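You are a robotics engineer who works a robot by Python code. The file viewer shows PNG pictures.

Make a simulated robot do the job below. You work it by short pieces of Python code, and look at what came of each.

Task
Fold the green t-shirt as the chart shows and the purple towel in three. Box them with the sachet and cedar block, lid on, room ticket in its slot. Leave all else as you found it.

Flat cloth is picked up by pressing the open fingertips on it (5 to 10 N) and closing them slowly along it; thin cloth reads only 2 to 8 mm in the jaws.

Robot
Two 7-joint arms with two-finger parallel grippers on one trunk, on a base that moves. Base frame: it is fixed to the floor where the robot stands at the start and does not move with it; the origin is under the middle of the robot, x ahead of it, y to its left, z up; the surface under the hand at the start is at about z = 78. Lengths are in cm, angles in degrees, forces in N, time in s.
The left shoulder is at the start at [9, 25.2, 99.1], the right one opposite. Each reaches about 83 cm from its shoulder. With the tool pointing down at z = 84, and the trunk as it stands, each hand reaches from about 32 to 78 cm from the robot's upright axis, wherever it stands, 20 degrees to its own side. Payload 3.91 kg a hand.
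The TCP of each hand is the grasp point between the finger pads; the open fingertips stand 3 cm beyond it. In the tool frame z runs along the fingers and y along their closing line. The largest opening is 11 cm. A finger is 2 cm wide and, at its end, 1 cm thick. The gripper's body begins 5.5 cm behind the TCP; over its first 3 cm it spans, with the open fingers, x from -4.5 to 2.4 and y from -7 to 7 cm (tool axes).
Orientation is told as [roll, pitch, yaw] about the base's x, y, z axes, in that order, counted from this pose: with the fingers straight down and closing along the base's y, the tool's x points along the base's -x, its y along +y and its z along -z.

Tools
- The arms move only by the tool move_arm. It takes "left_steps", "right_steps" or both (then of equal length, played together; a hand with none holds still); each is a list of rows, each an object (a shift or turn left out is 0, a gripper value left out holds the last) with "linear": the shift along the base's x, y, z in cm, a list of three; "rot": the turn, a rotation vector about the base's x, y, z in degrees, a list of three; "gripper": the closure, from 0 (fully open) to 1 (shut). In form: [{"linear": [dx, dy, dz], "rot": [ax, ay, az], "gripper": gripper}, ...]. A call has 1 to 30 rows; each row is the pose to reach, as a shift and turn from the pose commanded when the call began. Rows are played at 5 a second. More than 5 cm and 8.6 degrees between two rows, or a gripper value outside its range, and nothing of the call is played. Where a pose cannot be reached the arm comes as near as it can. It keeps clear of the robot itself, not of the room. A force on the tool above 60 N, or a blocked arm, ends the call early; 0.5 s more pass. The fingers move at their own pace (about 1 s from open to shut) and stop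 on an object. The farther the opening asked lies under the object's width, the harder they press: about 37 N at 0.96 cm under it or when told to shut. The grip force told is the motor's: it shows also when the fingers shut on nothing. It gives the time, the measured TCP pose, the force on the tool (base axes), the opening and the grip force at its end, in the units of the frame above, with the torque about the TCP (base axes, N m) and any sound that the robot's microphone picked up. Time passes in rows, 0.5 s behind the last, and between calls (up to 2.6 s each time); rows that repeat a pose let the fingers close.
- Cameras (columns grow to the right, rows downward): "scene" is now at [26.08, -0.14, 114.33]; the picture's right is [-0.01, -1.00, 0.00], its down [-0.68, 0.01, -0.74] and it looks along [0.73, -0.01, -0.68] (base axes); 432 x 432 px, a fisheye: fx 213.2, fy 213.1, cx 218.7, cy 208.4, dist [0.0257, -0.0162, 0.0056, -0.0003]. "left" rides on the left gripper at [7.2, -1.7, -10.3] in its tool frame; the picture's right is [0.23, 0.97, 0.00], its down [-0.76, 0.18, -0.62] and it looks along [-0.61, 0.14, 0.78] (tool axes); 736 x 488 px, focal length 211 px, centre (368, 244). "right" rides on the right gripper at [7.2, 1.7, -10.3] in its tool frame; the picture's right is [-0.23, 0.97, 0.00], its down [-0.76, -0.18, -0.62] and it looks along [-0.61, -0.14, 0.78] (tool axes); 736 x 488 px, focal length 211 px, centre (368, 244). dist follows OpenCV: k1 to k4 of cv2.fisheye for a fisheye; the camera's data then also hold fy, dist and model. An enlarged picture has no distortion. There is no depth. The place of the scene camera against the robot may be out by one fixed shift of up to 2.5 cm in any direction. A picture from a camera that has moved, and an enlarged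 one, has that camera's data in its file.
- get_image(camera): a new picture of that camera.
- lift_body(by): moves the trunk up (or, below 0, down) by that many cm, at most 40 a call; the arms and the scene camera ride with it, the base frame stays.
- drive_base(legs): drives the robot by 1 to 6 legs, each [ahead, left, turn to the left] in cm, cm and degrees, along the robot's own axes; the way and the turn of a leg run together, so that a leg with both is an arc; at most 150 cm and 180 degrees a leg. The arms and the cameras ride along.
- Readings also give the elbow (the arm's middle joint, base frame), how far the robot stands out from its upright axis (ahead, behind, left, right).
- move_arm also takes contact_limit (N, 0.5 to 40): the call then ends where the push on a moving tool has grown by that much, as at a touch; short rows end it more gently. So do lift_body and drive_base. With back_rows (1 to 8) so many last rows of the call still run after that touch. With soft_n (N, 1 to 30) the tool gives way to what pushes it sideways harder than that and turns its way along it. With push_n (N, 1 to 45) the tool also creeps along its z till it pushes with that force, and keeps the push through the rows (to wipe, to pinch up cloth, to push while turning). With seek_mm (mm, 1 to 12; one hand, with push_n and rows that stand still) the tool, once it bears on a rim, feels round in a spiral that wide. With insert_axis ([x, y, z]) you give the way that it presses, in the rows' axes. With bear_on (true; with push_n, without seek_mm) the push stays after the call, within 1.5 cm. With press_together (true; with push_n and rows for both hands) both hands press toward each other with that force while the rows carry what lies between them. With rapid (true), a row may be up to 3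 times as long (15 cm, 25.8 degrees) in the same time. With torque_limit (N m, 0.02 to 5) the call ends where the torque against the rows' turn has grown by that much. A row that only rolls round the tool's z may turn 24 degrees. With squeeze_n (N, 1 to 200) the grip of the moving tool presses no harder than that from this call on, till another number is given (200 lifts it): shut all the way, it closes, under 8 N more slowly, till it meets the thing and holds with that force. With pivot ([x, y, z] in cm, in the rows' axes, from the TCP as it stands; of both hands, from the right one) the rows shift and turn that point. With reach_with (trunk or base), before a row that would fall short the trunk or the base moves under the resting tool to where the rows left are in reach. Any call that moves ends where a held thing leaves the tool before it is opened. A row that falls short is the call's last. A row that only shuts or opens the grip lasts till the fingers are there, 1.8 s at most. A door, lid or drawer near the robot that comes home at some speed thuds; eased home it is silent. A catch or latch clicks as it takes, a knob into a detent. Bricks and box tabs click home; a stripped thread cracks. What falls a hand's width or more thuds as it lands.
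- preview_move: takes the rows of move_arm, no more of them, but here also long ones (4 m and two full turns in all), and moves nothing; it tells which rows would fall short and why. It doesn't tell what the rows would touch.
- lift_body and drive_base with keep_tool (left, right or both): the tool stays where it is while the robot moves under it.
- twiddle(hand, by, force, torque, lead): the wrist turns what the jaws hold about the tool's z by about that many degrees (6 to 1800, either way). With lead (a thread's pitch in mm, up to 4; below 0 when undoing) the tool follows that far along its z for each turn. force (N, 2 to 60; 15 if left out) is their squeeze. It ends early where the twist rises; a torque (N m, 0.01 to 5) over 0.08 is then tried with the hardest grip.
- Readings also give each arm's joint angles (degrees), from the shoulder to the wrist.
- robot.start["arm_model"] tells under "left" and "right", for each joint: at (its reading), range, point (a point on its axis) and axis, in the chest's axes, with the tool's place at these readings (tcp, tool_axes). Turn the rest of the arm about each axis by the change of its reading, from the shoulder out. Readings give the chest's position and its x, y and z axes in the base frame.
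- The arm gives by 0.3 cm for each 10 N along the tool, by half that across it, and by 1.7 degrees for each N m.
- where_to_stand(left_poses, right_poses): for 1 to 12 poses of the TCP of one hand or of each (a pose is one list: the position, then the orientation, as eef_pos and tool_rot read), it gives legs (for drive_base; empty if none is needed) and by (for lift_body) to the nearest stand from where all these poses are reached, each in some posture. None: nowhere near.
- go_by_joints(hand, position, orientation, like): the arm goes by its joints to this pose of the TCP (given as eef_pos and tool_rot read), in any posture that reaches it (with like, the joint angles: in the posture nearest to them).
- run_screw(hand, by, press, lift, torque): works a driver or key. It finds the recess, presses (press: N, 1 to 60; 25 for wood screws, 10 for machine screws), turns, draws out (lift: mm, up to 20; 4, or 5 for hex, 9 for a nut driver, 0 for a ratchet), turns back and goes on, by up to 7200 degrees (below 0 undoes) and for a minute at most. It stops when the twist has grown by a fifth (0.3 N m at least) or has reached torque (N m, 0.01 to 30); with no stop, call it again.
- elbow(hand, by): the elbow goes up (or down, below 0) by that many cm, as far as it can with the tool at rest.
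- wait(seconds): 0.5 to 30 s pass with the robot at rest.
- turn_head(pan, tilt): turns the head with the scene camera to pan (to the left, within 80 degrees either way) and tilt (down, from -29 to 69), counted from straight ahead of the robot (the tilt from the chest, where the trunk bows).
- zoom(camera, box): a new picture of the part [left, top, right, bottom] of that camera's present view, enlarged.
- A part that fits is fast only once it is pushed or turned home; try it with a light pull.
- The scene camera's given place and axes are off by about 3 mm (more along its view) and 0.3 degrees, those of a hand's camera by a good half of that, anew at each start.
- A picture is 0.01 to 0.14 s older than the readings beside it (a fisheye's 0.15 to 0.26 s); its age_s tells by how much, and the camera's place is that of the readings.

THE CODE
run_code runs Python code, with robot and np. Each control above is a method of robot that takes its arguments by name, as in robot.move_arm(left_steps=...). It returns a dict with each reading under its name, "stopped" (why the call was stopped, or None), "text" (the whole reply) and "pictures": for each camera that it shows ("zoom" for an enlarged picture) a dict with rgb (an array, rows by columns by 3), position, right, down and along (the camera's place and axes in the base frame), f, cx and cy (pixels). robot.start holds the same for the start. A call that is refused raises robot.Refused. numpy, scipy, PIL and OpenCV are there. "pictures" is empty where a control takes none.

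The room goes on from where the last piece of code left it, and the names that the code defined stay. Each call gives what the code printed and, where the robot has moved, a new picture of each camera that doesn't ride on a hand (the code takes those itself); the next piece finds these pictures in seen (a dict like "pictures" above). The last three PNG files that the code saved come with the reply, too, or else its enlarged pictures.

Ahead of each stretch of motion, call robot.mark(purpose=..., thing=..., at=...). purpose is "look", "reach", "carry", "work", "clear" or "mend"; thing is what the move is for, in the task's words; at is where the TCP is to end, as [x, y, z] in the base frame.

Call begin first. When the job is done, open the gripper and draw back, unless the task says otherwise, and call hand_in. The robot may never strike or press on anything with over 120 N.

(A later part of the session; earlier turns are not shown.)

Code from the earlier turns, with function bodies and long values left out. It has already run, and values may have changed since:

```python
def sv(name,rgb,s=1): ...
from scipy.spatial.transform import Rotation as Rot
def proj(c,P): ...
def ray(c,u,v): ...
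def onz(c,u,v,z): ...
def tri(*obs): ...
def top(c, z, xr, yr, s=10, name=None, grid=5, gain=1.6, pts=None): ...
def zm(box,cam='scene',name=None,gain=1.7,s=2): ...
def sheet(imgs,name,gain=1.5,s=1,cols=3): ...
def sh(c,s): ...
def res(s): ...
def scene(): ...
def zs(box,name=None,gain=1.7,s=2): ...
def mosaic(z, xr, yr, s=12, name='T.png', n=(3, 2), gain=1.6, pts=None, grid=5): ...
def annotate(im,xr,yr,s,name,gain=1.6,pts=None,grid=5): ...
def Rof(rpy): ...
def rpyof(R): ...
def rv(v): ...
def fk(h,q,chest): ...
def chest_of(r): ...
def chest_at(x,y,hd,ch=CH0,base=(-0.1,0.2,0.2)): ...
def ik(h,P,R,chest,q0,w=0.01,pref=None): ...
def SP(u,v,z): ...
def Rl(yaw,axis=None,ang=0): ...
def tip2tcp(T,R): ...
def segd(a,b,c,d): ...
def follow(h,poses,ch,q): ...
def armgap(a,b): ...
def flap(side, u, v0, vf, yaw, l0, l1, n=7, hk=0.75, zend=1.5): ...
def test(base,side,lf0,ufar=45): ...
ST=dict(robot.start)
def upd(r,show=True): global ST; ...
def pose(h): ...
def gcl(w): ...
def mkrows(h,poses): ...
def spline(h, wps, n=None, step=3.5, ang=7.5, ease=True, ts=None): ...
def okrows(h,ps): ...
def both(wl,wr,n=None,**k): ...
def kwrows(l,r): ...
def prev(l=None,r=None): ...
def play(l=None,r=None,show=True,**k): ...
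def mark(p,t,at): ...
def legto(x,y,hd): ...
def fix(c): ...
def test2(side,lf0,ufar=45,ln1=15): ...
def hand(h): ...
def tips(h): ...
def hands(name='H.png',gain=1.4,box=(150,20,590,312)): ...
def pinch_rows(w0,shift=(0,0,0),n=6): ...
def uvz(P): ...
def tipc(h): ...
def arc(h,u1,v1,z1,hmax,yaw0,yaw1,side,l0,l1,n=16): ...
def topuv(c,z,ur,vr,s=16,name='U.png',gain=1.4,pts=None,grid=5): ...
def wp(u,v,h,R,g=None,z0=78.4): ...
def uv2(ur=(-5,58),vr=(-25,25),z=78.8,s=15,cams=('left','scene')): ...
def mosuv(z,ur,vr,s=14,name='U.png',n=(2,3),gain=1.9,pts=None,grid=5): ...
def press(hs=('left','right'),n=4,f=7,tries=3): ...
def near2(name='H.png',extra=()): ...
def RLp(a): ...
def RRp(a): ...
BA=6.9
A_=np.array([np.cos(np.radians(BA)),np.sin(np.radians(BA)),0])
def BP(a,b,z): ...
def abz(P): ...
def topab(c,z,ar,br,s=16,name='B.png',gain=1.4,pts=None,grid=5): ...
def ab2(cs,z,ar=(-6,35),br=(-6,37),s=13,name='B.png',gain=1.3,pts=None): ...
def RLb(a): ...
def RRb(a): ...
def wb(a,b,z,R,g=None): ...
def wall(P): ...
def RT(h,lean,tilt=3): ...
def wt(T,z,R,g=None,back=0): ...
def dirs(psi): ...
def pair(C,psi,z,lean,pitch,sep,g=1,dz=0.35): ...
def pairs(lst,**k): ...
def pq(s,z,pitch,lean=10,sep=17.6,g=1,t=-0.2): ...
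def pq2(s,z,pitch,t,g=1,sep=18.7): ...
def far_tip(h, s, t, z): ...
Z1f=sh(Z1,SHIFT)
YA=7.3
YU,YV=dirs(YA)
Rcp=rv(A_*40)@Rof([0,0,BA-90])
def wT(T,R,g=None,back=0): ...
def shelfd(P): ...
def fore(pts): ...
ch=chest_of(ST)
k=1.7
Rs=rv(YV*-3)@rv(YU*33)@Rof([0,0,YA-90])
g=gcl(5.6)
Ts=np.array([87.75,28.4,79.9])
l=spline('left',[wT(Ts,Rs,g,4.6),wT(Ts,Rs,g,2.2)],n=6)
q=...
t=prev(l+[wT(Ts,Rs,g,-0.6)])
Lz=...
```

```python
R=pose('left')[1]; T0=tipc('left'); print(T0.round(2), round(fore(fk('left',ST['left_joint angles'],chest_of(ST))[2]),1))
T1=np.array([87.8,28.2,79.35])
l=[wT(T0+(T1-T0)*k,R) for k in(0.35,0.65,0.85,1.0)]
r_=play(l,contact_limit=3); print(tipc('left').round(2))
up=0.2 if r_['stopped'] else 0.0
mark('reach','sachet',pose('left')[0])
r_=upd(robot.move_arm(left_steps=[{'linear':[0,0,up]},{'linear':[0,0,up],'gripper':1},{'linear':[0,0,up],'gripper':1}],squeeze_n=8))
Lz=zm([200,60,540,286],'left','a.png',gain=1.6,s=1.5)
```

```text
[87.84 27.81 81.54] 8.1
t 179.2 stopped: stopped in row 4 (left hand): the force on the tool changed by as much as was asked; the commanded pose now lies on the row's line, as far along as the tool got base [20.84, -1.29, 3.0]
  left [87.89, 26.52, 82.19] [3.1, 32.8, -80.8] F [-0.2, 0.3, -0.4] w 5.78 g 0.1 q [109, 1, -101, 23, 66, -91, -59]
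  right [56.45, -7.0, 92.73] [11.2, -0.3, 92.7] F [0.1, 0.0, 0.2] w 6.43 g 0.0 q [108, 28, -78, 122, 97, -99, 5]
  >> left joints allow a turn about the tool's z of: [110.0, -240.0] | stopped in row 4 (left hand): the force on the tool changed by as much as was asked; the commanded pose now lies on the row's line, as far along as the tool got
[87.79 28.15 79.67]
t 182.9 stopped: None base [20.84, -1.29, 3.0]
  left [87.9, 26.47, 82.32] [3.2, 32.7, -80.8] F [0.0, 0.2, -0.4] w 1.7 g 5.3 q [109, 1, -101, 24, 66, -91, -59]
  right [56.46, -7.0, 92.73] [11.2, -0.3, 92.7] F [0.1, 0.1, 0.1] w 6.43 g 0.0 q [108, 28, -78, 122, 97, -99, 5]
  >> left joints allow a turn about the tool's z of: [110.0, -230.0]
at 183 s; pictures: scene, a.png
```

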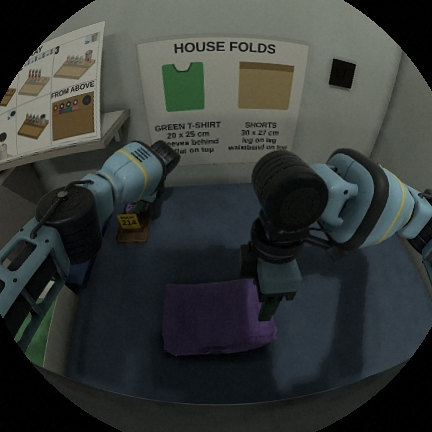

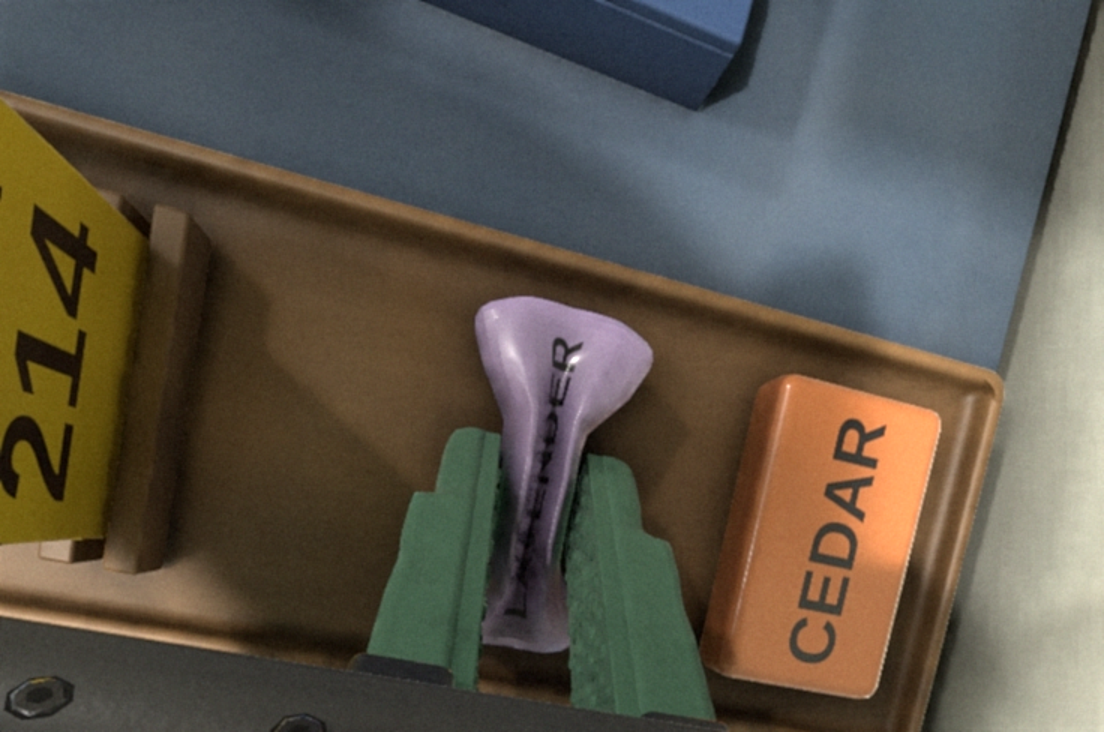

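```python
R=pose('left')[1]; g=gcl(2.7)
Rsp=rv(A_*33)@Rof([0,0,BA-90])
wl=[wT([87.7,27.6,81.3],R,g),wT([86.3,22,83.5],R,g),wT([77,15.5,86],R,g),wT([62,22,91.5],Rsp,g),wT([48,42,94],Rsp,g),wT(BP(11.5,25.5,92.5),Rsp,g),wT(BP(10.5,26.5,85),Rsp,g)]
l=spline('left',wl,n=29); l=[(pose('left')[0],R,g)]+[(p[0],p[1],g) for p in l]
print(okrows('left',l))
q=ST['left_joint angles']; ch=chest_of(ST); o=[]
for p in l:
    q,e,ea,pts=ik('left',p[0],p[1],ch,q); o.append(round(fore(pts),1))
print(o[:12],q.round(),pts[3].round())
t=prev(l+[wT(BP(10.5,27,79),Rsp,g)])
if 'every row' in t:
    mark('carry','sachet',tip2tcp(BP(10.5,26.5,79.3),Rsp))
    play(l,squeeze_n=5); print(ST['left_elbow'],abz(tipc('left')).round(1))
    Lc=hand('left'); sv('a.png',np.clip(Lc['rgb']*1.4,0,255),1.6)
    ab2([Lc],78.7,ar=(-3,31),br=(10,36),s=24)
```

```text
True
[8.9, 8.3, 9.4, 11.0, 12.0, 12.9, 14.0, 14.8, 15.3, 15.9, 16.9, 18.3] [ 149.  139. -119.  141.   36. -105.  -88.] [ 6. 47. 98.]
Traceback (most recent call last):
  File "code75", line 11, in <module>
    t=prev(l+[wT(BP(10.5,27,79),Rsp,g)])
  File "code12", line 62, in prev
    t=robot.preview_move(**kwrows(l,r))['text']; print('preview:',t); return t
      ~~~~~~~~~~~~~~~~~~^^^^^^^^^^^^^^^
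Refused: the rows must be a list of 1 to 30 entries
at 183 s; pictures: none, as the robot has not moved
```

```python
CH1=chest_of(ST); BS1=tuple(ST['robot x, y, heading'])
Rcd=rv(YV*-42)@Rof([0,0,YA+180])
tg=dict(sachP=(BP(11,27,79),Rsp),sachUp=(BP(11.5,25.5,90),Rsp),ced=([94.5,28.9,79.6],Rcd),cedP=(BP(19.5,26,79),Rcp),cedUp=(BP(19.5,25,90),Rcp))
for base in((15.5,-4,5),(15.5,-2,3),(15,-6,5)):
    ch=chest_at(*base,ch=CH1,base=BS1); print(base)
    for k,(T,R) in tg.items():
        q,e,ea,pts=ik('left',tip2tcp(T,R),R,ch,[110,40,-95,100,70,-90,-40]); print('  ',k,q.round(),round(e,1),round(ea,1),'elbow',pts[3].round(),'wrist',pts[5].round(),round(fore(pts),1))
```

```text
(15.5, -4, 5)
   sachP [  98.  108. -102.  126.   44.  -77.  -55.] 0.0 0.0 elbow [ 10.  53. 113.] wrist [36. 49. 97.] 40.9
   sachUp [107. 114. -87. 133.  57. -94. -67.] 0.0 0.0 elbow [  7.  52. 113.] wrist [ 37.  47. 108.] 39.6
   ced [ 109.   20. -102.   42.   67.  -37. -138.] 0.0 0.0 elbow [ 51.  33. 105.] wrist [80. 27. 96.] 9.2
   cedP [ 102.   91. -102.  117.   43.  -88.  -51.] 0.0 0.0 elbow [ 19.  55. 110.] wrist [45. 47. 96.] 33.1
   cedUp [ 110.   97.  -90.  125.   51. -102.  -62.] 0.0 0.0 elbow [ 16.  55. 111.] wrist [ 45.  46. 107.] 31.6
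(15.5, -2, 3)
   sachP [  97.  110. -103.  130.   43.  -78.  -51.] 0.0 0.0 elbow [ 11.  55. 114.] wrist [36. 49. 97.] 40.9
   sachUp [107. 117. -87. 137.  58. -95. -64.] 0.0 0.0 elbow [  7.  54. 114.] wrist [ 37.  47. 108.] 39.6
   ced [ 110.   23. -105.   48.   63.  -38. -130.] 0.0 0.0 elbow [ 52.  35. 106.] wrist [80. 27. 96.] 9.1
   cedP [ 101.   94. -102.  121.   42.  -89.  -47.] 0.0 0.0 elbow [ 20.  57. 110.] wrist [45. 47. 96.] 33.1
   cedUp [ 109.   99.  -90.  129.   52. -104.  -58.] 0.0 0.0 elbow [ 17.  57. 112.] wrist [ 45.  46. 107.] 31.6
(15, -6, 5)
   sachP [  98.  107. -101.  122.   46.  -75.  -58.] 0.0 0.0 elbow [ 10.  51. 113.] wrist [36. 49. 97.] 40.9
   sachUp [107. 113. -87. 129.  57. -92. -70.] 0.0 0.0 elbow [  7.  50. 113.] wrist [ 37.  47. 108.] 39.6
   ced [ 108.   20.  -98.   38.   70.  -36. -145.] 0.0 0.0 elbow [ 50.  31. 104.] wrist [80. 27. 96.] 9.3
   cedP [ 102.   92. -102.  113.   43.  -85.  -54.] 0.0 0.0 elbow [ 18.  53. 110.] wrist [45. 47. 96.] 33.1
   cedUp [ 110.   97.  -90.  121.   51. -100.  -65.] 0.0 0.0 elbow [ 16.  53. 111.] wrist [ 45.  46. 107.] 31.6
at 183 s; pictures: none, as the robot has not moved
```

```python
R=pose('left')[1]; g=gcl(2.7)
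l=spline('left',[wT([87.7,27.6,81.3],R,g),wT([86.3,22,83.5],R,g),wT([77,16,86.5],R,g),wT([66,22,91],Rsp,g)],n=12); l=[(pose('left')[0],R,g)]+[(p[0],p[1],g) for p in l]
t=prev(l)
if 'every row' in t:
    mark('carry','sachet',tip2tcp(BP(11,26.5,79.3),Rsp))
    play(l,squeeze_n=5)
    upd(robot.drive_base(legs=[legto(15.5,-4,5)]),show=False)
    l=spline('left',[wT([50,39,93.5],Rsp),wT(BP(12.5,25,92.5),Rsp),wT(BP(11,26.3,85),Rsp)])
    t=prev(l+[wT(BP(11,27,79),Rsp)])
    if 'every row' in t:
        play(l); print(ST['left_elbow'],abz(tipc('left')).round(1))
    Lc=hand('left'); sv('a.png',np.clip(Lc['rgb']*1.4,0,255),1.6)
    ab2([Lc],78.7,ar=(-3,31),br=(10,36),s=24)
```

```text
preview: every row is in reach
t 186.3 stopped: None base [20.84, -1.29, 3.0]
  left [66.22, 20.37, 93.59] [0.1, 33.3, -83.1] F [0.1, 0.3, -0.9] w 2.73 g 1.2 q [137, 24, -115, 106, 96, -102, -10]
  right [56.48, -7.03, 92.71] [11.2, -0.3, 92.6] F [0.2, 0.1, 0.1] w 6.43 g 0.1 q [108, 28, -79, 122, 97, -99, 5]
  >> left joints allow a turn about the tool's z of: [160.0, -180.0]
preview: every row is in reach
t 191.5 stopped: None base [15.31, -4.27, 5.0]
  left [35.23, 58.32, 87.43] [0.1, 32.9, -82.9] F [0.5, 0.0, -0.7] w 2.73 g 1.0 q [122, 114, -108, 131, 48, -91, -67]
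  right [51.27, -8.54, 92.74] [11.2, -0.3, 94.5] F [0.2, 0.3, 0.1] w 6.43 g 0.0 q [108, 28, -79, 122, 97, -99, 5]
  >> left joints allow a turn about the tool's z of: [110.0, -260.0]
[6.5, 52.0, 109.71] [11.  26.3 84.9]
at 192 s; pictures: scene, a.png, B.png
```

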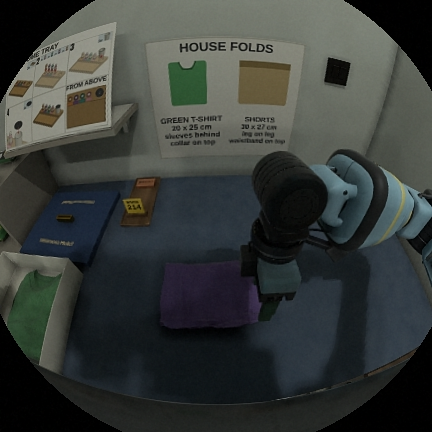

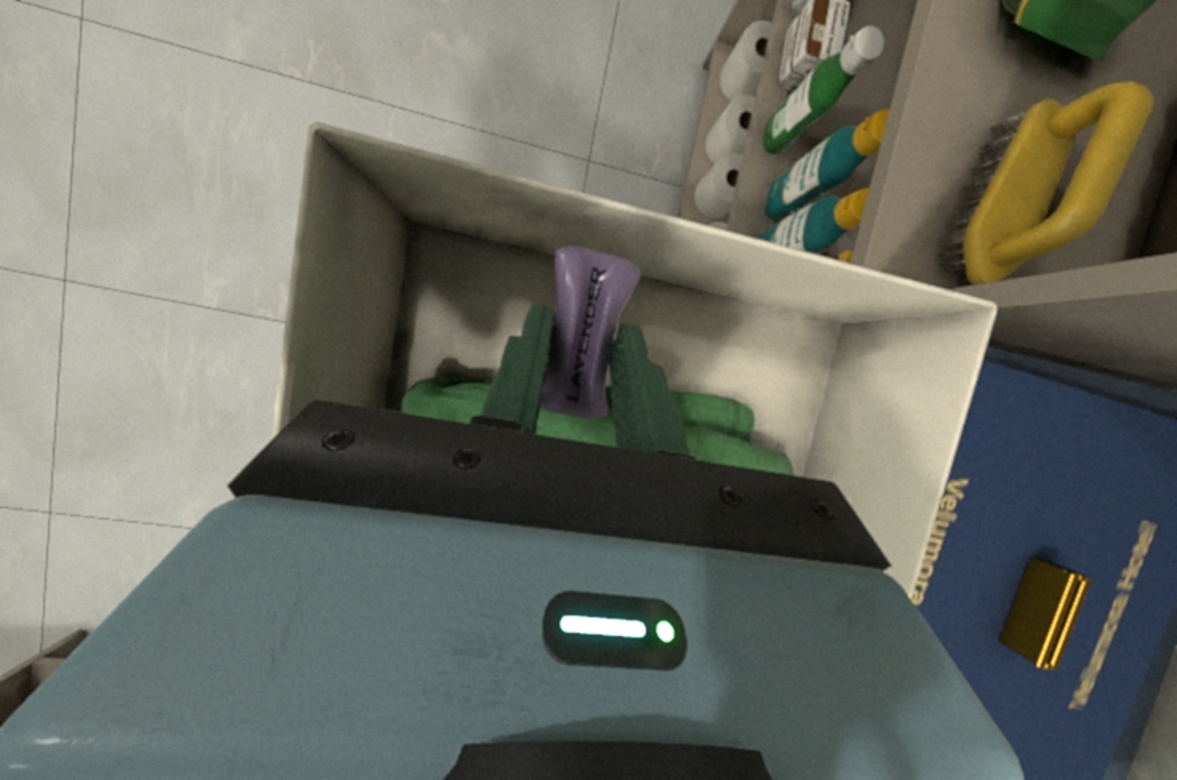

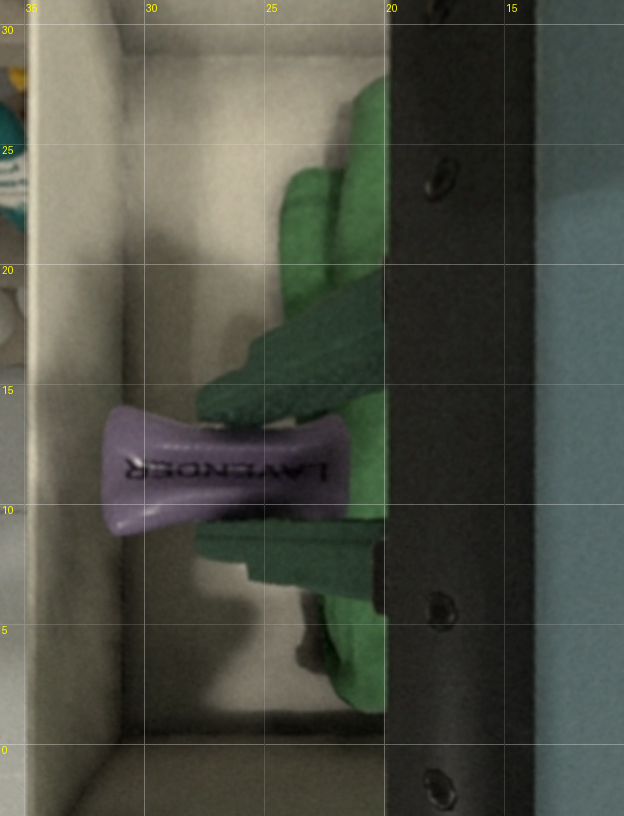

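```python
l=[wT(BP(a,b,z),Rsp) for a,b,z in((10.5,26.8,82.8),(10,27.15,81),(9.8,27.15,80.1))]
play(l,show=False)
r_=play([wT(BP(9.8,27.1,z),Rsp) for z in(79.6,79.2,78.8)],contact_limit=2); T=abz(tipc('left')); print(T.round(2))
z=T[2]+0.15; g=gcl(5.6)
l=[wT(BP(9.8,26.4,z),Rsp),wT(BP(9.8,26.4,z),Rsp,g),wT(BP(9.8,26.4,z+0.3),Rsp,g),wT(BP(9.8,25.6,z+2.5),Rsp,g),wT(BP(10.5,24.5,z+6),Rsp,g),wT(BP(12,23,z+10),Rsp,g),wT(BP(14.5,21,z+12.5),Rsp,g)]
mark('clear','sachet',l[-1][0])
play(l,squeeze_n=15)
Lc=hand('left'); sv('a.png',np.clip(Lc['rgb']*1.4,0,255),1.6)
```

```text
t 194.4 stopped: stopped in row 3 (left hand): the force on the tool changed by as much as was asked; the commanded pose now lies on the row's line, as far along as the tool got base [15.31, -4.28, 5.0]
  left [34.03, 58.93, 81.69] [0.1, 33.4, -83.2] F [0.0, 0.2, 0.1] w 2.73 g 0.6 q [119, 113, -117, 128, 41, -82, -62]
  right [51.26, -8.56, 92.74] [11.2, -0.3, 94.5] F [0.0, 0.2, 0.1] w 6.43 g 0.1 q [109, 28, -78, 122, 97, -99, 5]
  >> left joints allow a turn about the tool's z of: [120.0, -260.0] | stopped in row 3 (left hand): the force on the tool changed by as much as was asked; the commanded pose now lies on the row's line, as far along as the tool got
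[ 9.86 27.08 79.19]
t 196.5 stopped: None base [15.3, -4.27, 5.0]
  left [39.32, 53.49, 94.35] [0.0, 33.1, -83.3] F [0.0, 0.4, -0.6] w 5.64 g 0.0 q [127, 105, -98, 136, 59, -108, -63]
  right [51.23, -8.53, 92.75] [11.2, -0.3, 94.6] F [0.0, 0.1, 0.1] w 6.43 g 0.1 q [109, 28, -79, 122, 97, -99, 5]
  >> left joints allow a turn about the tool's z of: [110.0, -240.0]
at 197 s; pictures: scene, a.png
```

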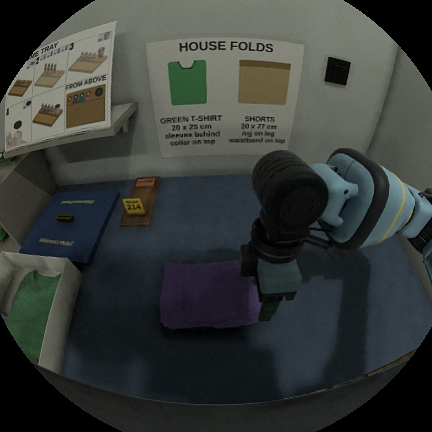

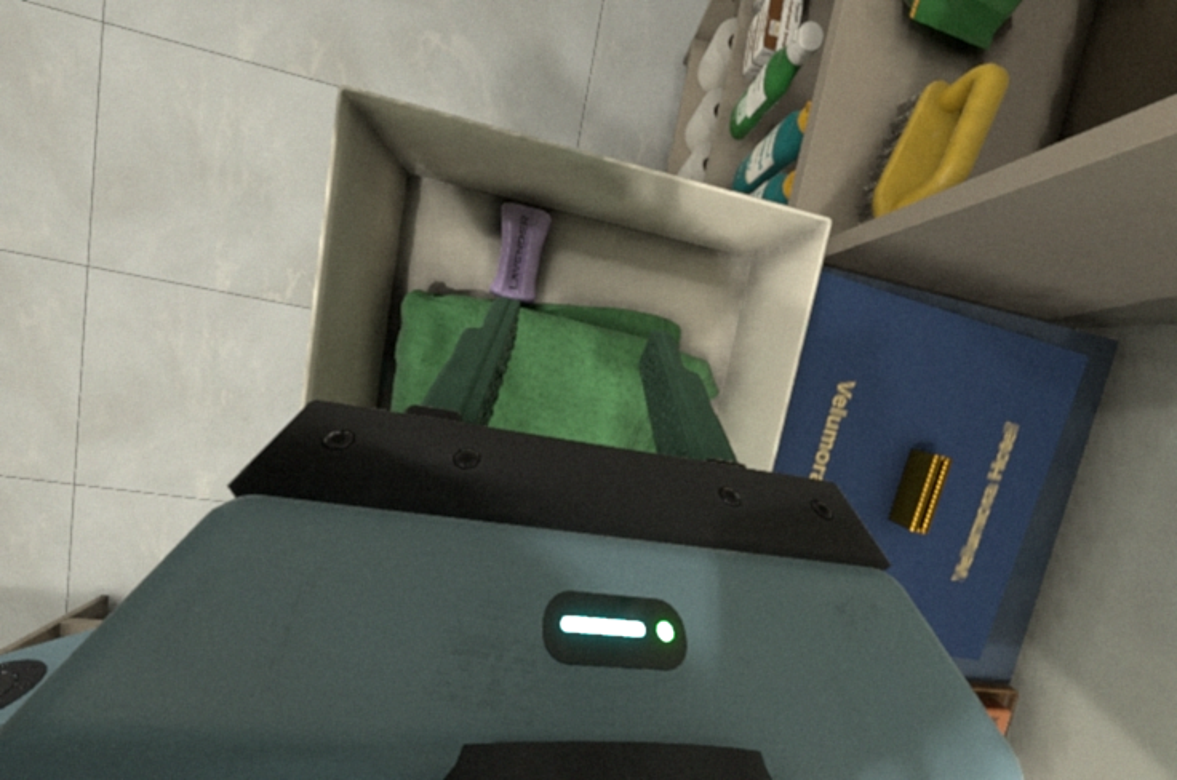

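```python
Rcd=rv(YV*-45)@Rof([0,0,YA+180]); g=gcl(8.6)
Tc=np.array([94.75,28.95,80.0])
Hc=Tc-3.3*Rcd[:,2]
from scipy.spatial.transform import Slerp
sl=Slerp([0,1],Rot.from_matrix([pose('left')[1],Rcd]))
wl=[wT([56,38,94],sl(0.35).as_matrix(),g),wT([72,19,91],sl(0.75).as_matrix(),g),wT([87,15.5,85.5],Rcd,g),wT(Hc-6.5*YV+[0,0,0.4],Rcd,g),wT(Hc,Rcd,g)]
l=spline('left',wl); print(len(l))
ch=chest_of(ST); q=ST['left_joint angles']; o=[]
def ticketd(p):
    # least distance of the hand's boxes to the ticket
    tk=np.array([[78.5+0.7*k,29.9-5.9*k,z] for k in np.linspace(0,1,7) for z in(81,83,85.3)])
    L=(tk-p[0])@p[1]
    def bd(lo,hi): return np.min(np.linalg.norm(np.maximum(np.maximum(np.array(lo)-L,L-np.array(hi)),0),axis=1))
    return min(bd([-1,-6.5,-5.5],[1,6.5,3]),bd([-4.6,-7,-19],[4.6,7,-5.5]))
def camd(p): return min(shelfd(p[0]+p[1]@np.array([x,y,z])) for x in(5,10) for y in(-4.5,1) for z in(-8,-13.5))
for p in l:
    q,e,ea,pts=ik('left',p[0],p[1],ch,q); o.append((round(fore(pts),1),round(ticketd(p),1),round(camd(p),1)))
print(o[-14:],q.round())
t=prev(l+[wT(Tc,Rcd)])
```

```text
23
[(27.8, np.float64(14.2), 16.0), (27.3, np.float64(12.6), 13.9), (26.4, np.float64(12.1), 12.1), (25.0, np.float64(10.8), 10.9), (23.0, np.float64(8.2), 8.3), (20.4, np.float64(4.5), 6.0), (17.9, np.float64(2.4), 6.7), (15.8, np.float64(4.2), 6.8), (14.0, np.float64(3.3), 7.0), (11.7, np.float64(2.3), 5.8), (9.8, np.float64(3.1), 4.6), (8.8, np.float64(3.3), 4.3), (8.2, np.float64(3.2), 4.5), (8.3, np.float64(3.0), 4.6)] [ 113.   28. -104.   60.   55.  -39. -123.]
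preview: every row is in reach
at 197 s; pictures: scene
```

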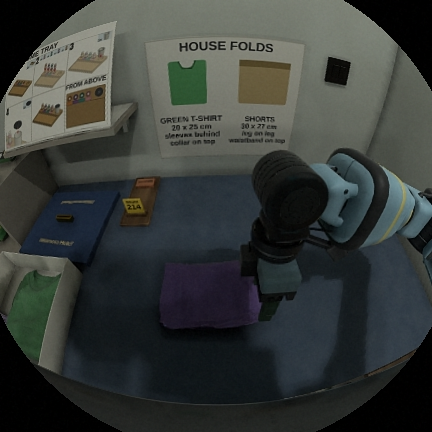

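```python
print(ST['time_s'],ST['left_eef_pos'],len(l))
Rcd=rv(YV*-46.5)@Rof([0,0,YA+180]); Hc=Tc-3.2*Rcd[:,2]
sl=Slerp([0,1],Rot.from_matrix([pose('left')[1],Rcd]))
wl=[wT([56,38,94],sl(0.35).as_matrix(),g),wT([72,18,91],sl(0.75).as_matrix(),g),wT([87,14.5,85.7],Rcd,g),wT(Hc-6.5*YV+[0,0,0.4],Rcd,g),wT(Hc,Rcd,g)]
l=spline('left',wl); q=ST['left_joint angles']; o=[]
for p in l:
    q,e,ea,pts=ik('left',p[0],p[1],ch,q); o.append((fore(pts),ticketd(p),camd(p)))
print(np.min(o,axis=0).round(1))
t=prev(l)
if 'every row' in t:
    mark('reach','cedar block',tip2tcp(Tc,Rcd))
    play(l,squeeze_n=20)
    Lc=hand('left'); Lz=zm([200,60,540,286],'left','a.png',gain=1.8,s=1.7); LC1=Lz
    top(Lc,80.2,(84,102),(20,38),36,'T1.png',gain=1.6,grid=1,pts=tips('left')); print([p.round(2) for p in tips('left')])
```

```text
196.5 [39.32, 53.49, 94.35] 23
[8.8 2.2 4.6]
preview: every row is in reach
t 201.8 stopped: None base [15.31, -4.28, 5.0]
  left [90.35, 28.37, 84.28] [-0.2, 46.4, -172.8] F [0.1, -0.1, -0.5] w 8.64 g 0.0 q [112, 28, -104, 60, 52, -39, -120]
  right [51.28, -8.57, 92.73] [11.2, -0.3, 94.5] F [0.2, 0.2, 0.1] w 6.43 g 0.1 q [109, 28, -79, 122, 97, -99, 5]
  >> left joints allow a turn about the tool's z of: [70.0, -360.0]
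[array([91.95, 32.94, 82.22]), array([93.06, 24.37, 82.2 ])]
at 202 s; pictures: scene, a.png, T1.png
```

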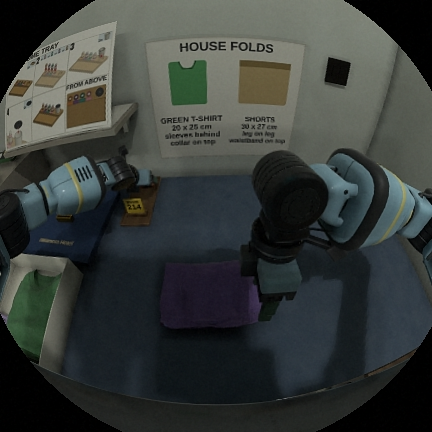

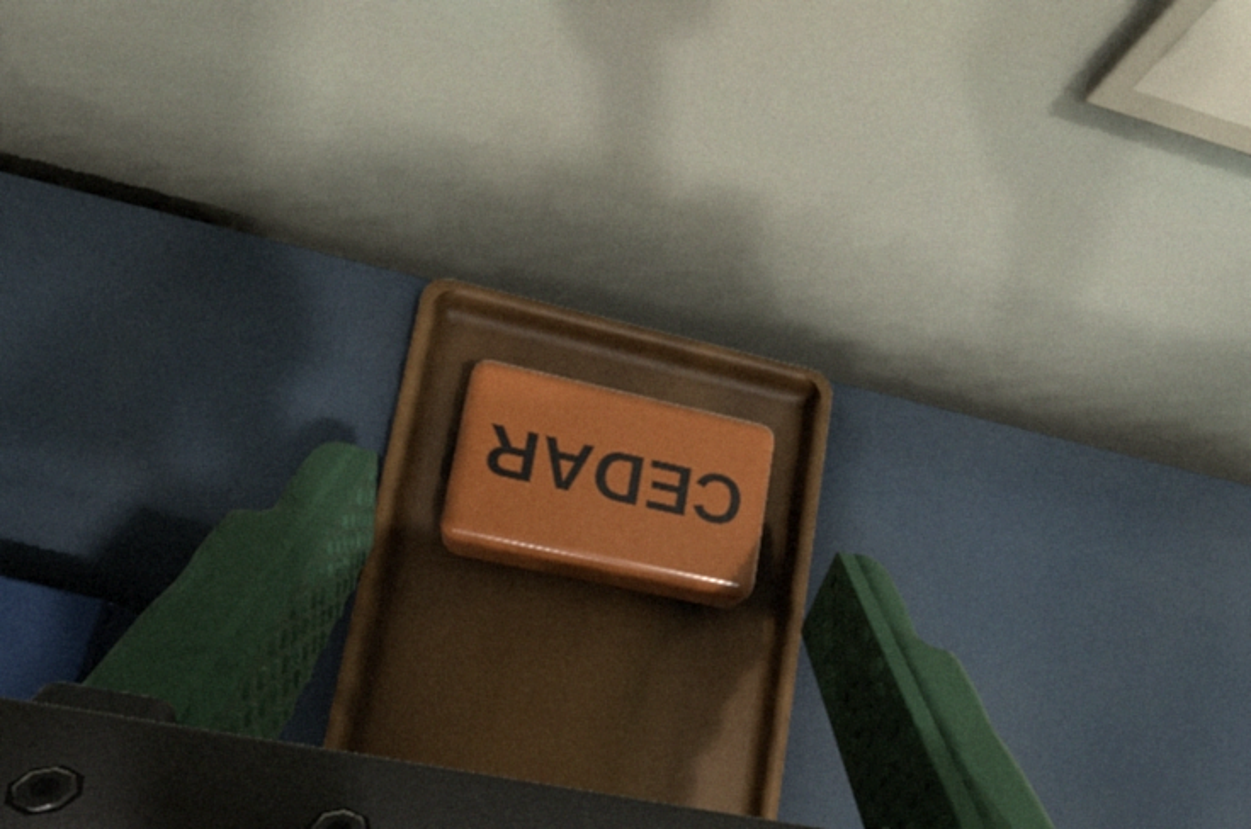

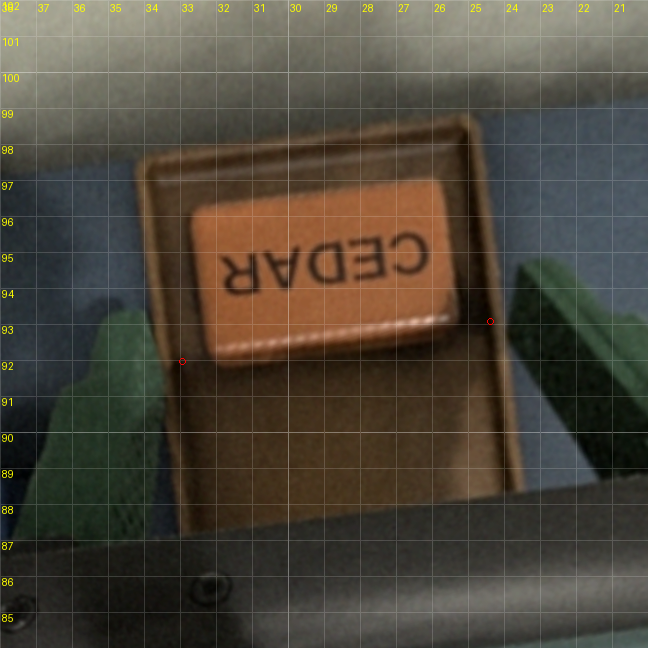

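```python
C=np.array([94.7,29.0,0])+0.55*YU
l=[wT([*(C-1.2*YU)[:2],81.5],Rcd,gcl(8.2)),wT([*(C-0.3*YU)[:2],80.9],Rcd,gcl(7.8)),wT([*C[:2],80.6],Rcd,gcl(7.4))]
play(l,show=False)
r_=play([wT([*C[:2],z],Rcd) for z in(80.2,79.8,79.4)],contact_limit=2.5); print(tipc('left').round(2))
up=0.1 if r_['stopped'] else 0
r_=upd(robot.move_arm(left_steps=[{'linear':[0,0,up],'gripper':gcl(5.8)},{'linear':[0,0,up],'gripper':gcl(5.8)}],squeeze_n=20))
Lz=zm([200,60,540,286],'left','a.png',gain=1.8,s=1.4)
```

```text
t 203.9 stopped: stopped in row 2 (left hand): the force on the tool changed by as much as was asked; the commanded pose now lies on the row's line, as far along as the tool got base [15.31, -4.28, 5.0]
  left [93.18, 28.82, 82.47] [-0.2, 46.8, -172.8] F [0.1, 0.3, -0.4] w 7.4 g 0.0 q [109, 21, -103, 45, 59, -33, -130]
  right [51.26, -8.55, 92.74] [11.2, -0.3, 94.5] F [0.0, 0.4, 0.4] w 6.43 g 0.1 q [109, 28, -79, 122, 97, -99, 5]
  >> left joints allow a turn about the tool's z of: [50.0, -360.0] | stopped in row 2 (left hand): the force on the tool changed by as much as was asked; the commanded pose now lies on the row's line, as far along as the tool got
[95.35 29.1  80.42]
t 204.7 stopped: None base [15.31, -4.28, 5.0]
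  left [93.11, 28.8, 82.58] [-0.2, 46.8, -172.5] F [0.2, 0.2, -0.6] w 6.91 g 18.0 q [109, 21, -103, 45, 59, -34, -130]
  right [51.27, -8.54, 92.74] [11.2, -0.3, 94.5] F [-0.1, 0.4, 0.3] w 6.43 g 0.1 q [109, 28, -79, 122, 97, -99, 5]
  >> left joints allow a turn about the tool's z of: [50.0, -360.0]
at 205 s; pictures: scene, a.png
```

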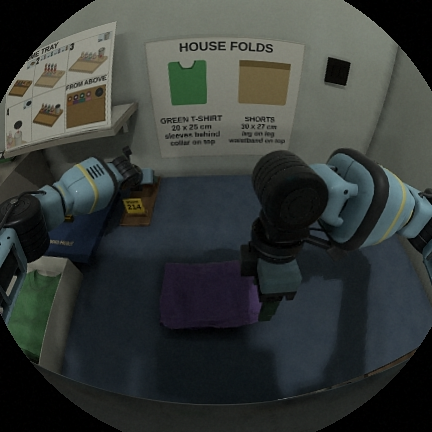

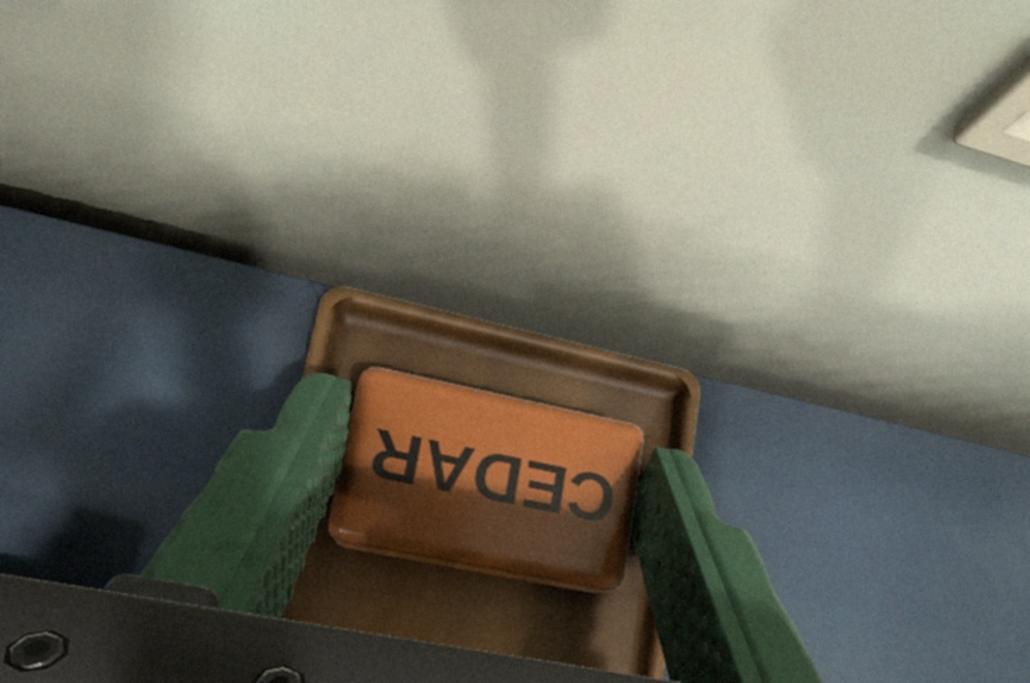

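```python
T0=tipc('left'); R=pose('left')[1]
l=spline('left',[wT(T0-0.6*YU+[0,0,1.2],R),wT(T0-2.2*YU-1.5*YV+[0,0,2.4],R),wT(T0-4*YU-9*YV+[0,0,2.8],R),wT([87,14.5,84.5],R)],n=9)
q=ST['left_joint angles']; o=[]
for p in l:
    q,e,ea,pts=ik('left',p[0],p[1],ch,q); o.append((fore(pts),ticketd(p),camd(p)))
print(np.min(o,axis=0).round(1))
mark('carry','cedar block',BP(19.5,25,81.5))
play(l)
Lz=zm([200,60,540,286],'left','a.png',gain=1.8,s=1.4)
```

```text
[8.1 2.2 3.9]
t 207.4 stopped: None base [15.31, -4.28, 5.0]
  left [84.75, 14.14, 86.48] [-0.2, 46.8, -172.5] F [0.1, 0.3, -0.8] w 6.91 g 17.6 q [114, 22, -103, 80, 40, -58, -98]
  right [51.27, -8.55, 92.74] [11.2, -0.3, 94.5] F [0.1, 0.1, 0.4] w 6.43 g 0.0 q [109, 28, -79, 122, 97, -99, 5]
  >> left joints allow a turn about the tool's z of: [100.0, -340.0]
at 207 s; pictures: scene, a.png
```

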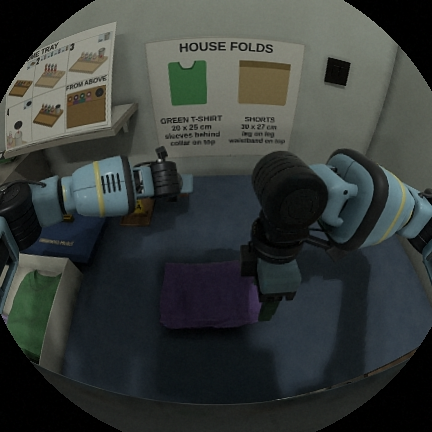

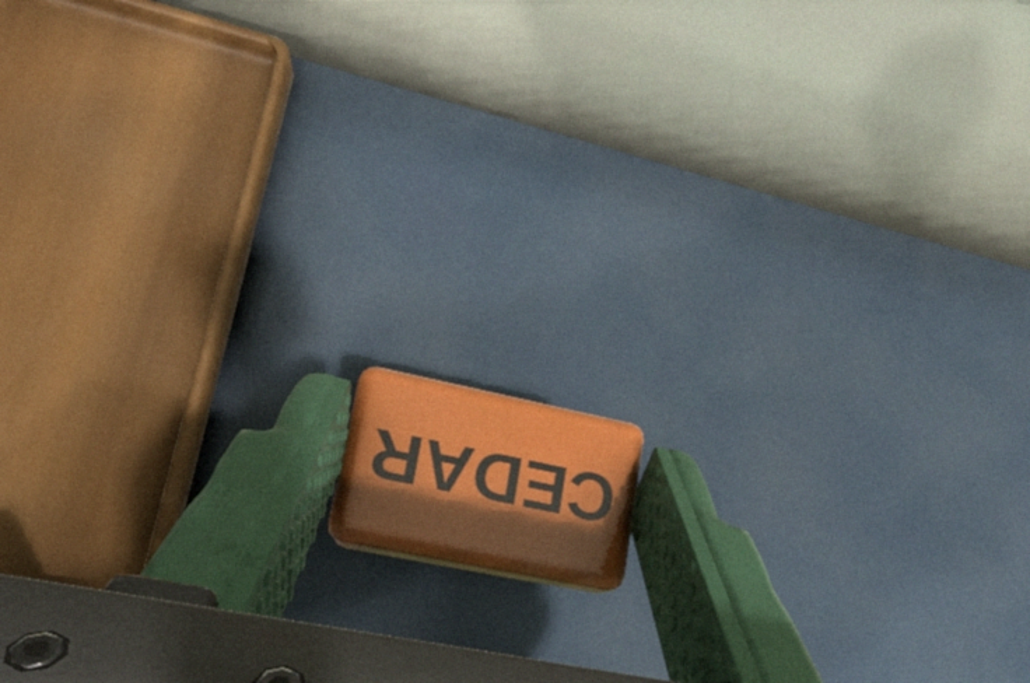

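```python
Rcp=rv(A_*43)@Rof([0,0,BA-90]); R=pose('left')[1]
sl=Slerp([0,1],Rot.from_matrix([R,Rcp]))
wl=[wT([74,14,88.5],sl(0.12).as_matrix()),wT([60,28,94],sl(0.5).as_matrix()),wT([48,48,95],sl(0.9).as_matrix()),wT(BP(19.3,26.3,91),Rcp),wT(BP(19.3,27.7,83),Rcp)]
l=spline('left',wl,step=3.2); q=ST['left_joint angles']; o=[]
for p in l:
    q,e,ea,pts=ik('left',p[0],p[1],ch,q); o.append((fore(pts),ticketd(p),camd(p)))
print(len(l),np.min(o,axis=0).round(1))
t=prev(l+[wT(BP(19.3,27.8,80),Rcp),wT(BP(19.3,24.9,80),Rcp)])
if 'every row' in t:
    play(l); print(abz(tipc('left')).round(1))
    Lc=hand('left'); sv('a.png',np.clip(Lc['rgb']*1.4,0,255),1.6)
    ab2([Lc],78.9,ar=(-3,31),br=(12,36),s=24)
```

```text
25 [18.1  3.9  8.6]
preview: every row is in reach
t 213.0 stopped: None base [15.31, -4.28, 5.0]
  left [43.4, 60.39, 85.15] [0.1, 42.8, -82.9] F [0.2, 0.4, -0.7] w 6.91 g 17.7 q [134, 96, -126, 119, 40, -94, -58]
  right [51.26, -8.55, 92.75] [11.2, -0.3, 94.6] F [0.2, 0.2, 0.3] w 6.43 g 0.1 q [109, 28, -79, 122, 97, -99, 5]
  >> left joints allow a turn about the tool's z of: [110.0, -230.0]
[19.3 27.8 82.9]
at 213 s; pictures: scene, a.png, B.png
```

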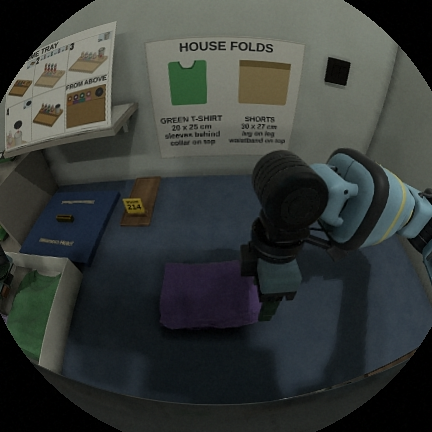

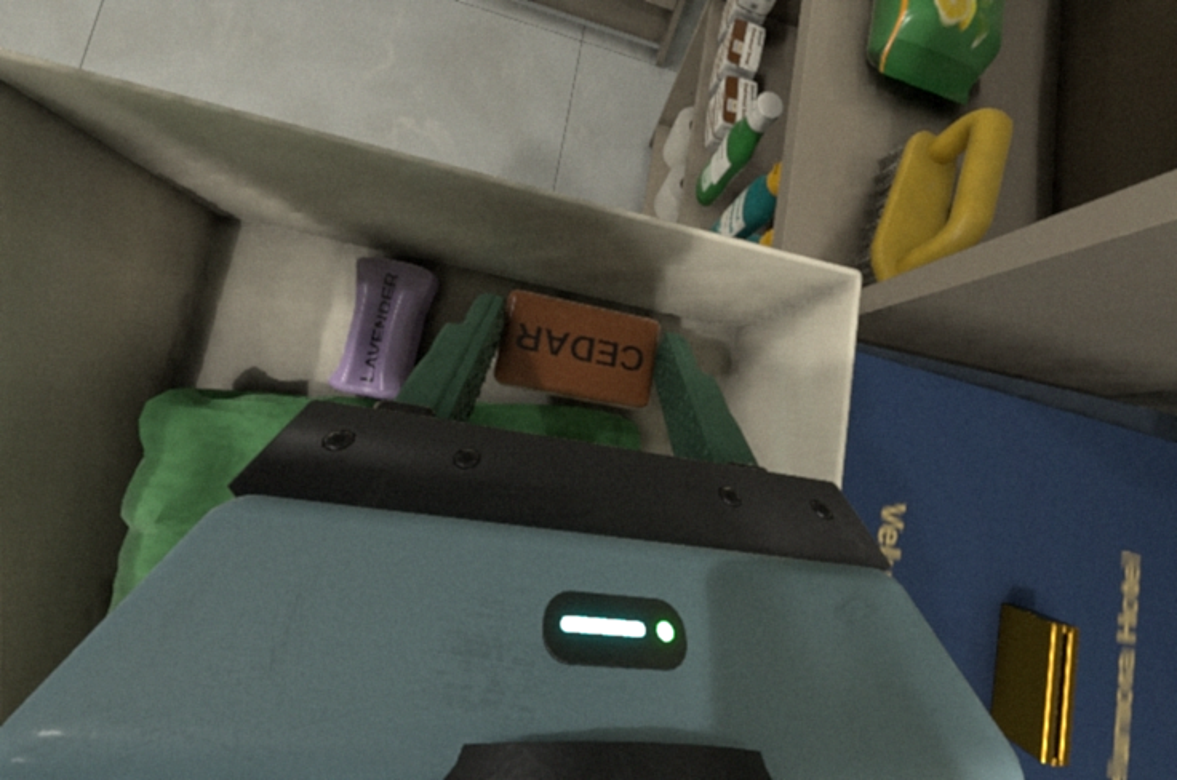

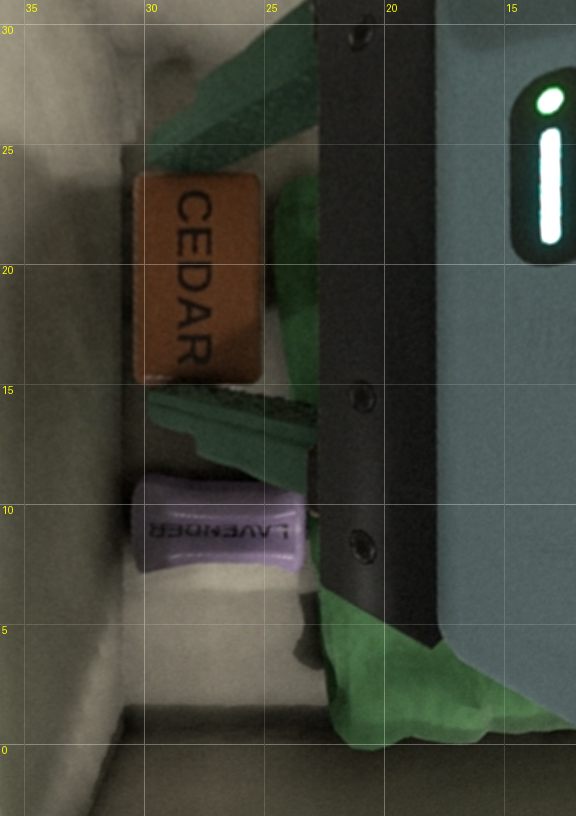

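```python
r_=play([wT(BP(19.7,27.7,z),Rcp) for z in(81.4,80.6,80.1,79.7)],contact_limit=2); T=abz(tipc('left')); print(T.round(2))
z=T[2]+0.12; g=gcl(8.2)
mark('work','cedar block, snug against the t-shirt',tip2tcp(BP(19.7,24.9,z),Rcp))
play([wT(BP(19.7,b,z),Rcp) for b in(27.4,26.6,25.7,25.1,24.8)])
Lc1=hand('left')
l=[wT(BP(19.7,24.8,z),Rcp,g),wT(BP(19.7,24.9,z+1.8),Rcp,g),wT(BP(19.7,24.6,z+5),rv(A_*38)@Rof([0,0,BA-90]),g),wT(BP(19.7,23.5,z+9),rv(A_*31)@Rof([0,0,BA-90]),gcl(7)),wT(BP(19.7,21.5,z+12),rv(A_*24)@Rof([0,0,BA-90]),gcl(6)),wT(BP(19.7,18,z+13.5),rv(A_*17)@Rof([0,0,BA-90]),gcl(5))]
mark('clear','cedar block',l[-1][0])
play(l,squeeze_n=200)
Lc=hand('left'); sv('a.png',np.clip(Lc['rgb']*1.4,0,255),1.6)
ab2([Lc1,Lc],79.6,ar=(-3,31),br=(-3,36),s=19)
```

```text
t 215.0 stopped: stopped in row 4 (left hand): the force on the tool changed by as much as was asked; the commanded pose now lies on the row's line, as far along as the tool got base [15.31, -4.27, 5.0]
  left [43.79, 60.33, 82.19] [0.1, 43.1, -83.2] F [0.2, 0.2, -0.9] w 6.91 g 17.8 q [130, 93, -129, 116, 40, -90, -53]
  right [51.27, -8.55, 92.74] [11.2, -0.3, 94.5] F [0.2, 0.2, 0.2] w 6.43 g 0.0 q [109, 28, -79, 122, 97, -99, 5]
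  >> left joints allow a turn about the tool's z of: [120.0, -220.0] | stopped in row 4 (left hand): the force on the tool changed by as much as was asked; the commanded pose now lies on the row's line, as far along as the tool got
[19.72 27.7  80.  ]
t 216.3 stopped: None base [15.31, -4.27, 5.0]
  left [44.11, 57.38, 82.34] [0.1, 43.1, -83.2] F [0.2, 0.2, -0.8] w 6.91 g 17.5 q [129, 90, -128, 120, 40, -93, -48]
  right [51.27, -8.54, 92.74] [11.2, -0.3, 94.5] F [0.2, 0.2, 0.3] w 6.43 g 0.1 q [109, 28, -79, 122, 97, -99, 5]
  >> left joints allow a turn about the tool's z of: [120.0, -220.0]
t 218.1 stopped: None base [15.3, -4.27, 5.0]
  left [44.79, 51.85, 96.53] [-0.2, 16.8, -83.2] F [0.2, 0.6, -0.6] w 4.97 g 0.1 q [142, 98, -104, 124, 77, -107, -65]
  right [51.26, -8.53, 92.74] [11.2, -0.3, 94.5] F [0.2, 0.2, 0.5] w 6.43 g 0.0 q [109, 28, -79, 122, 97, -99, 5]
  >> left joints allow a turn about the tool's z of: [100.0, -230.0]
at 218 s; pictures: scene, a.png, B.png
```

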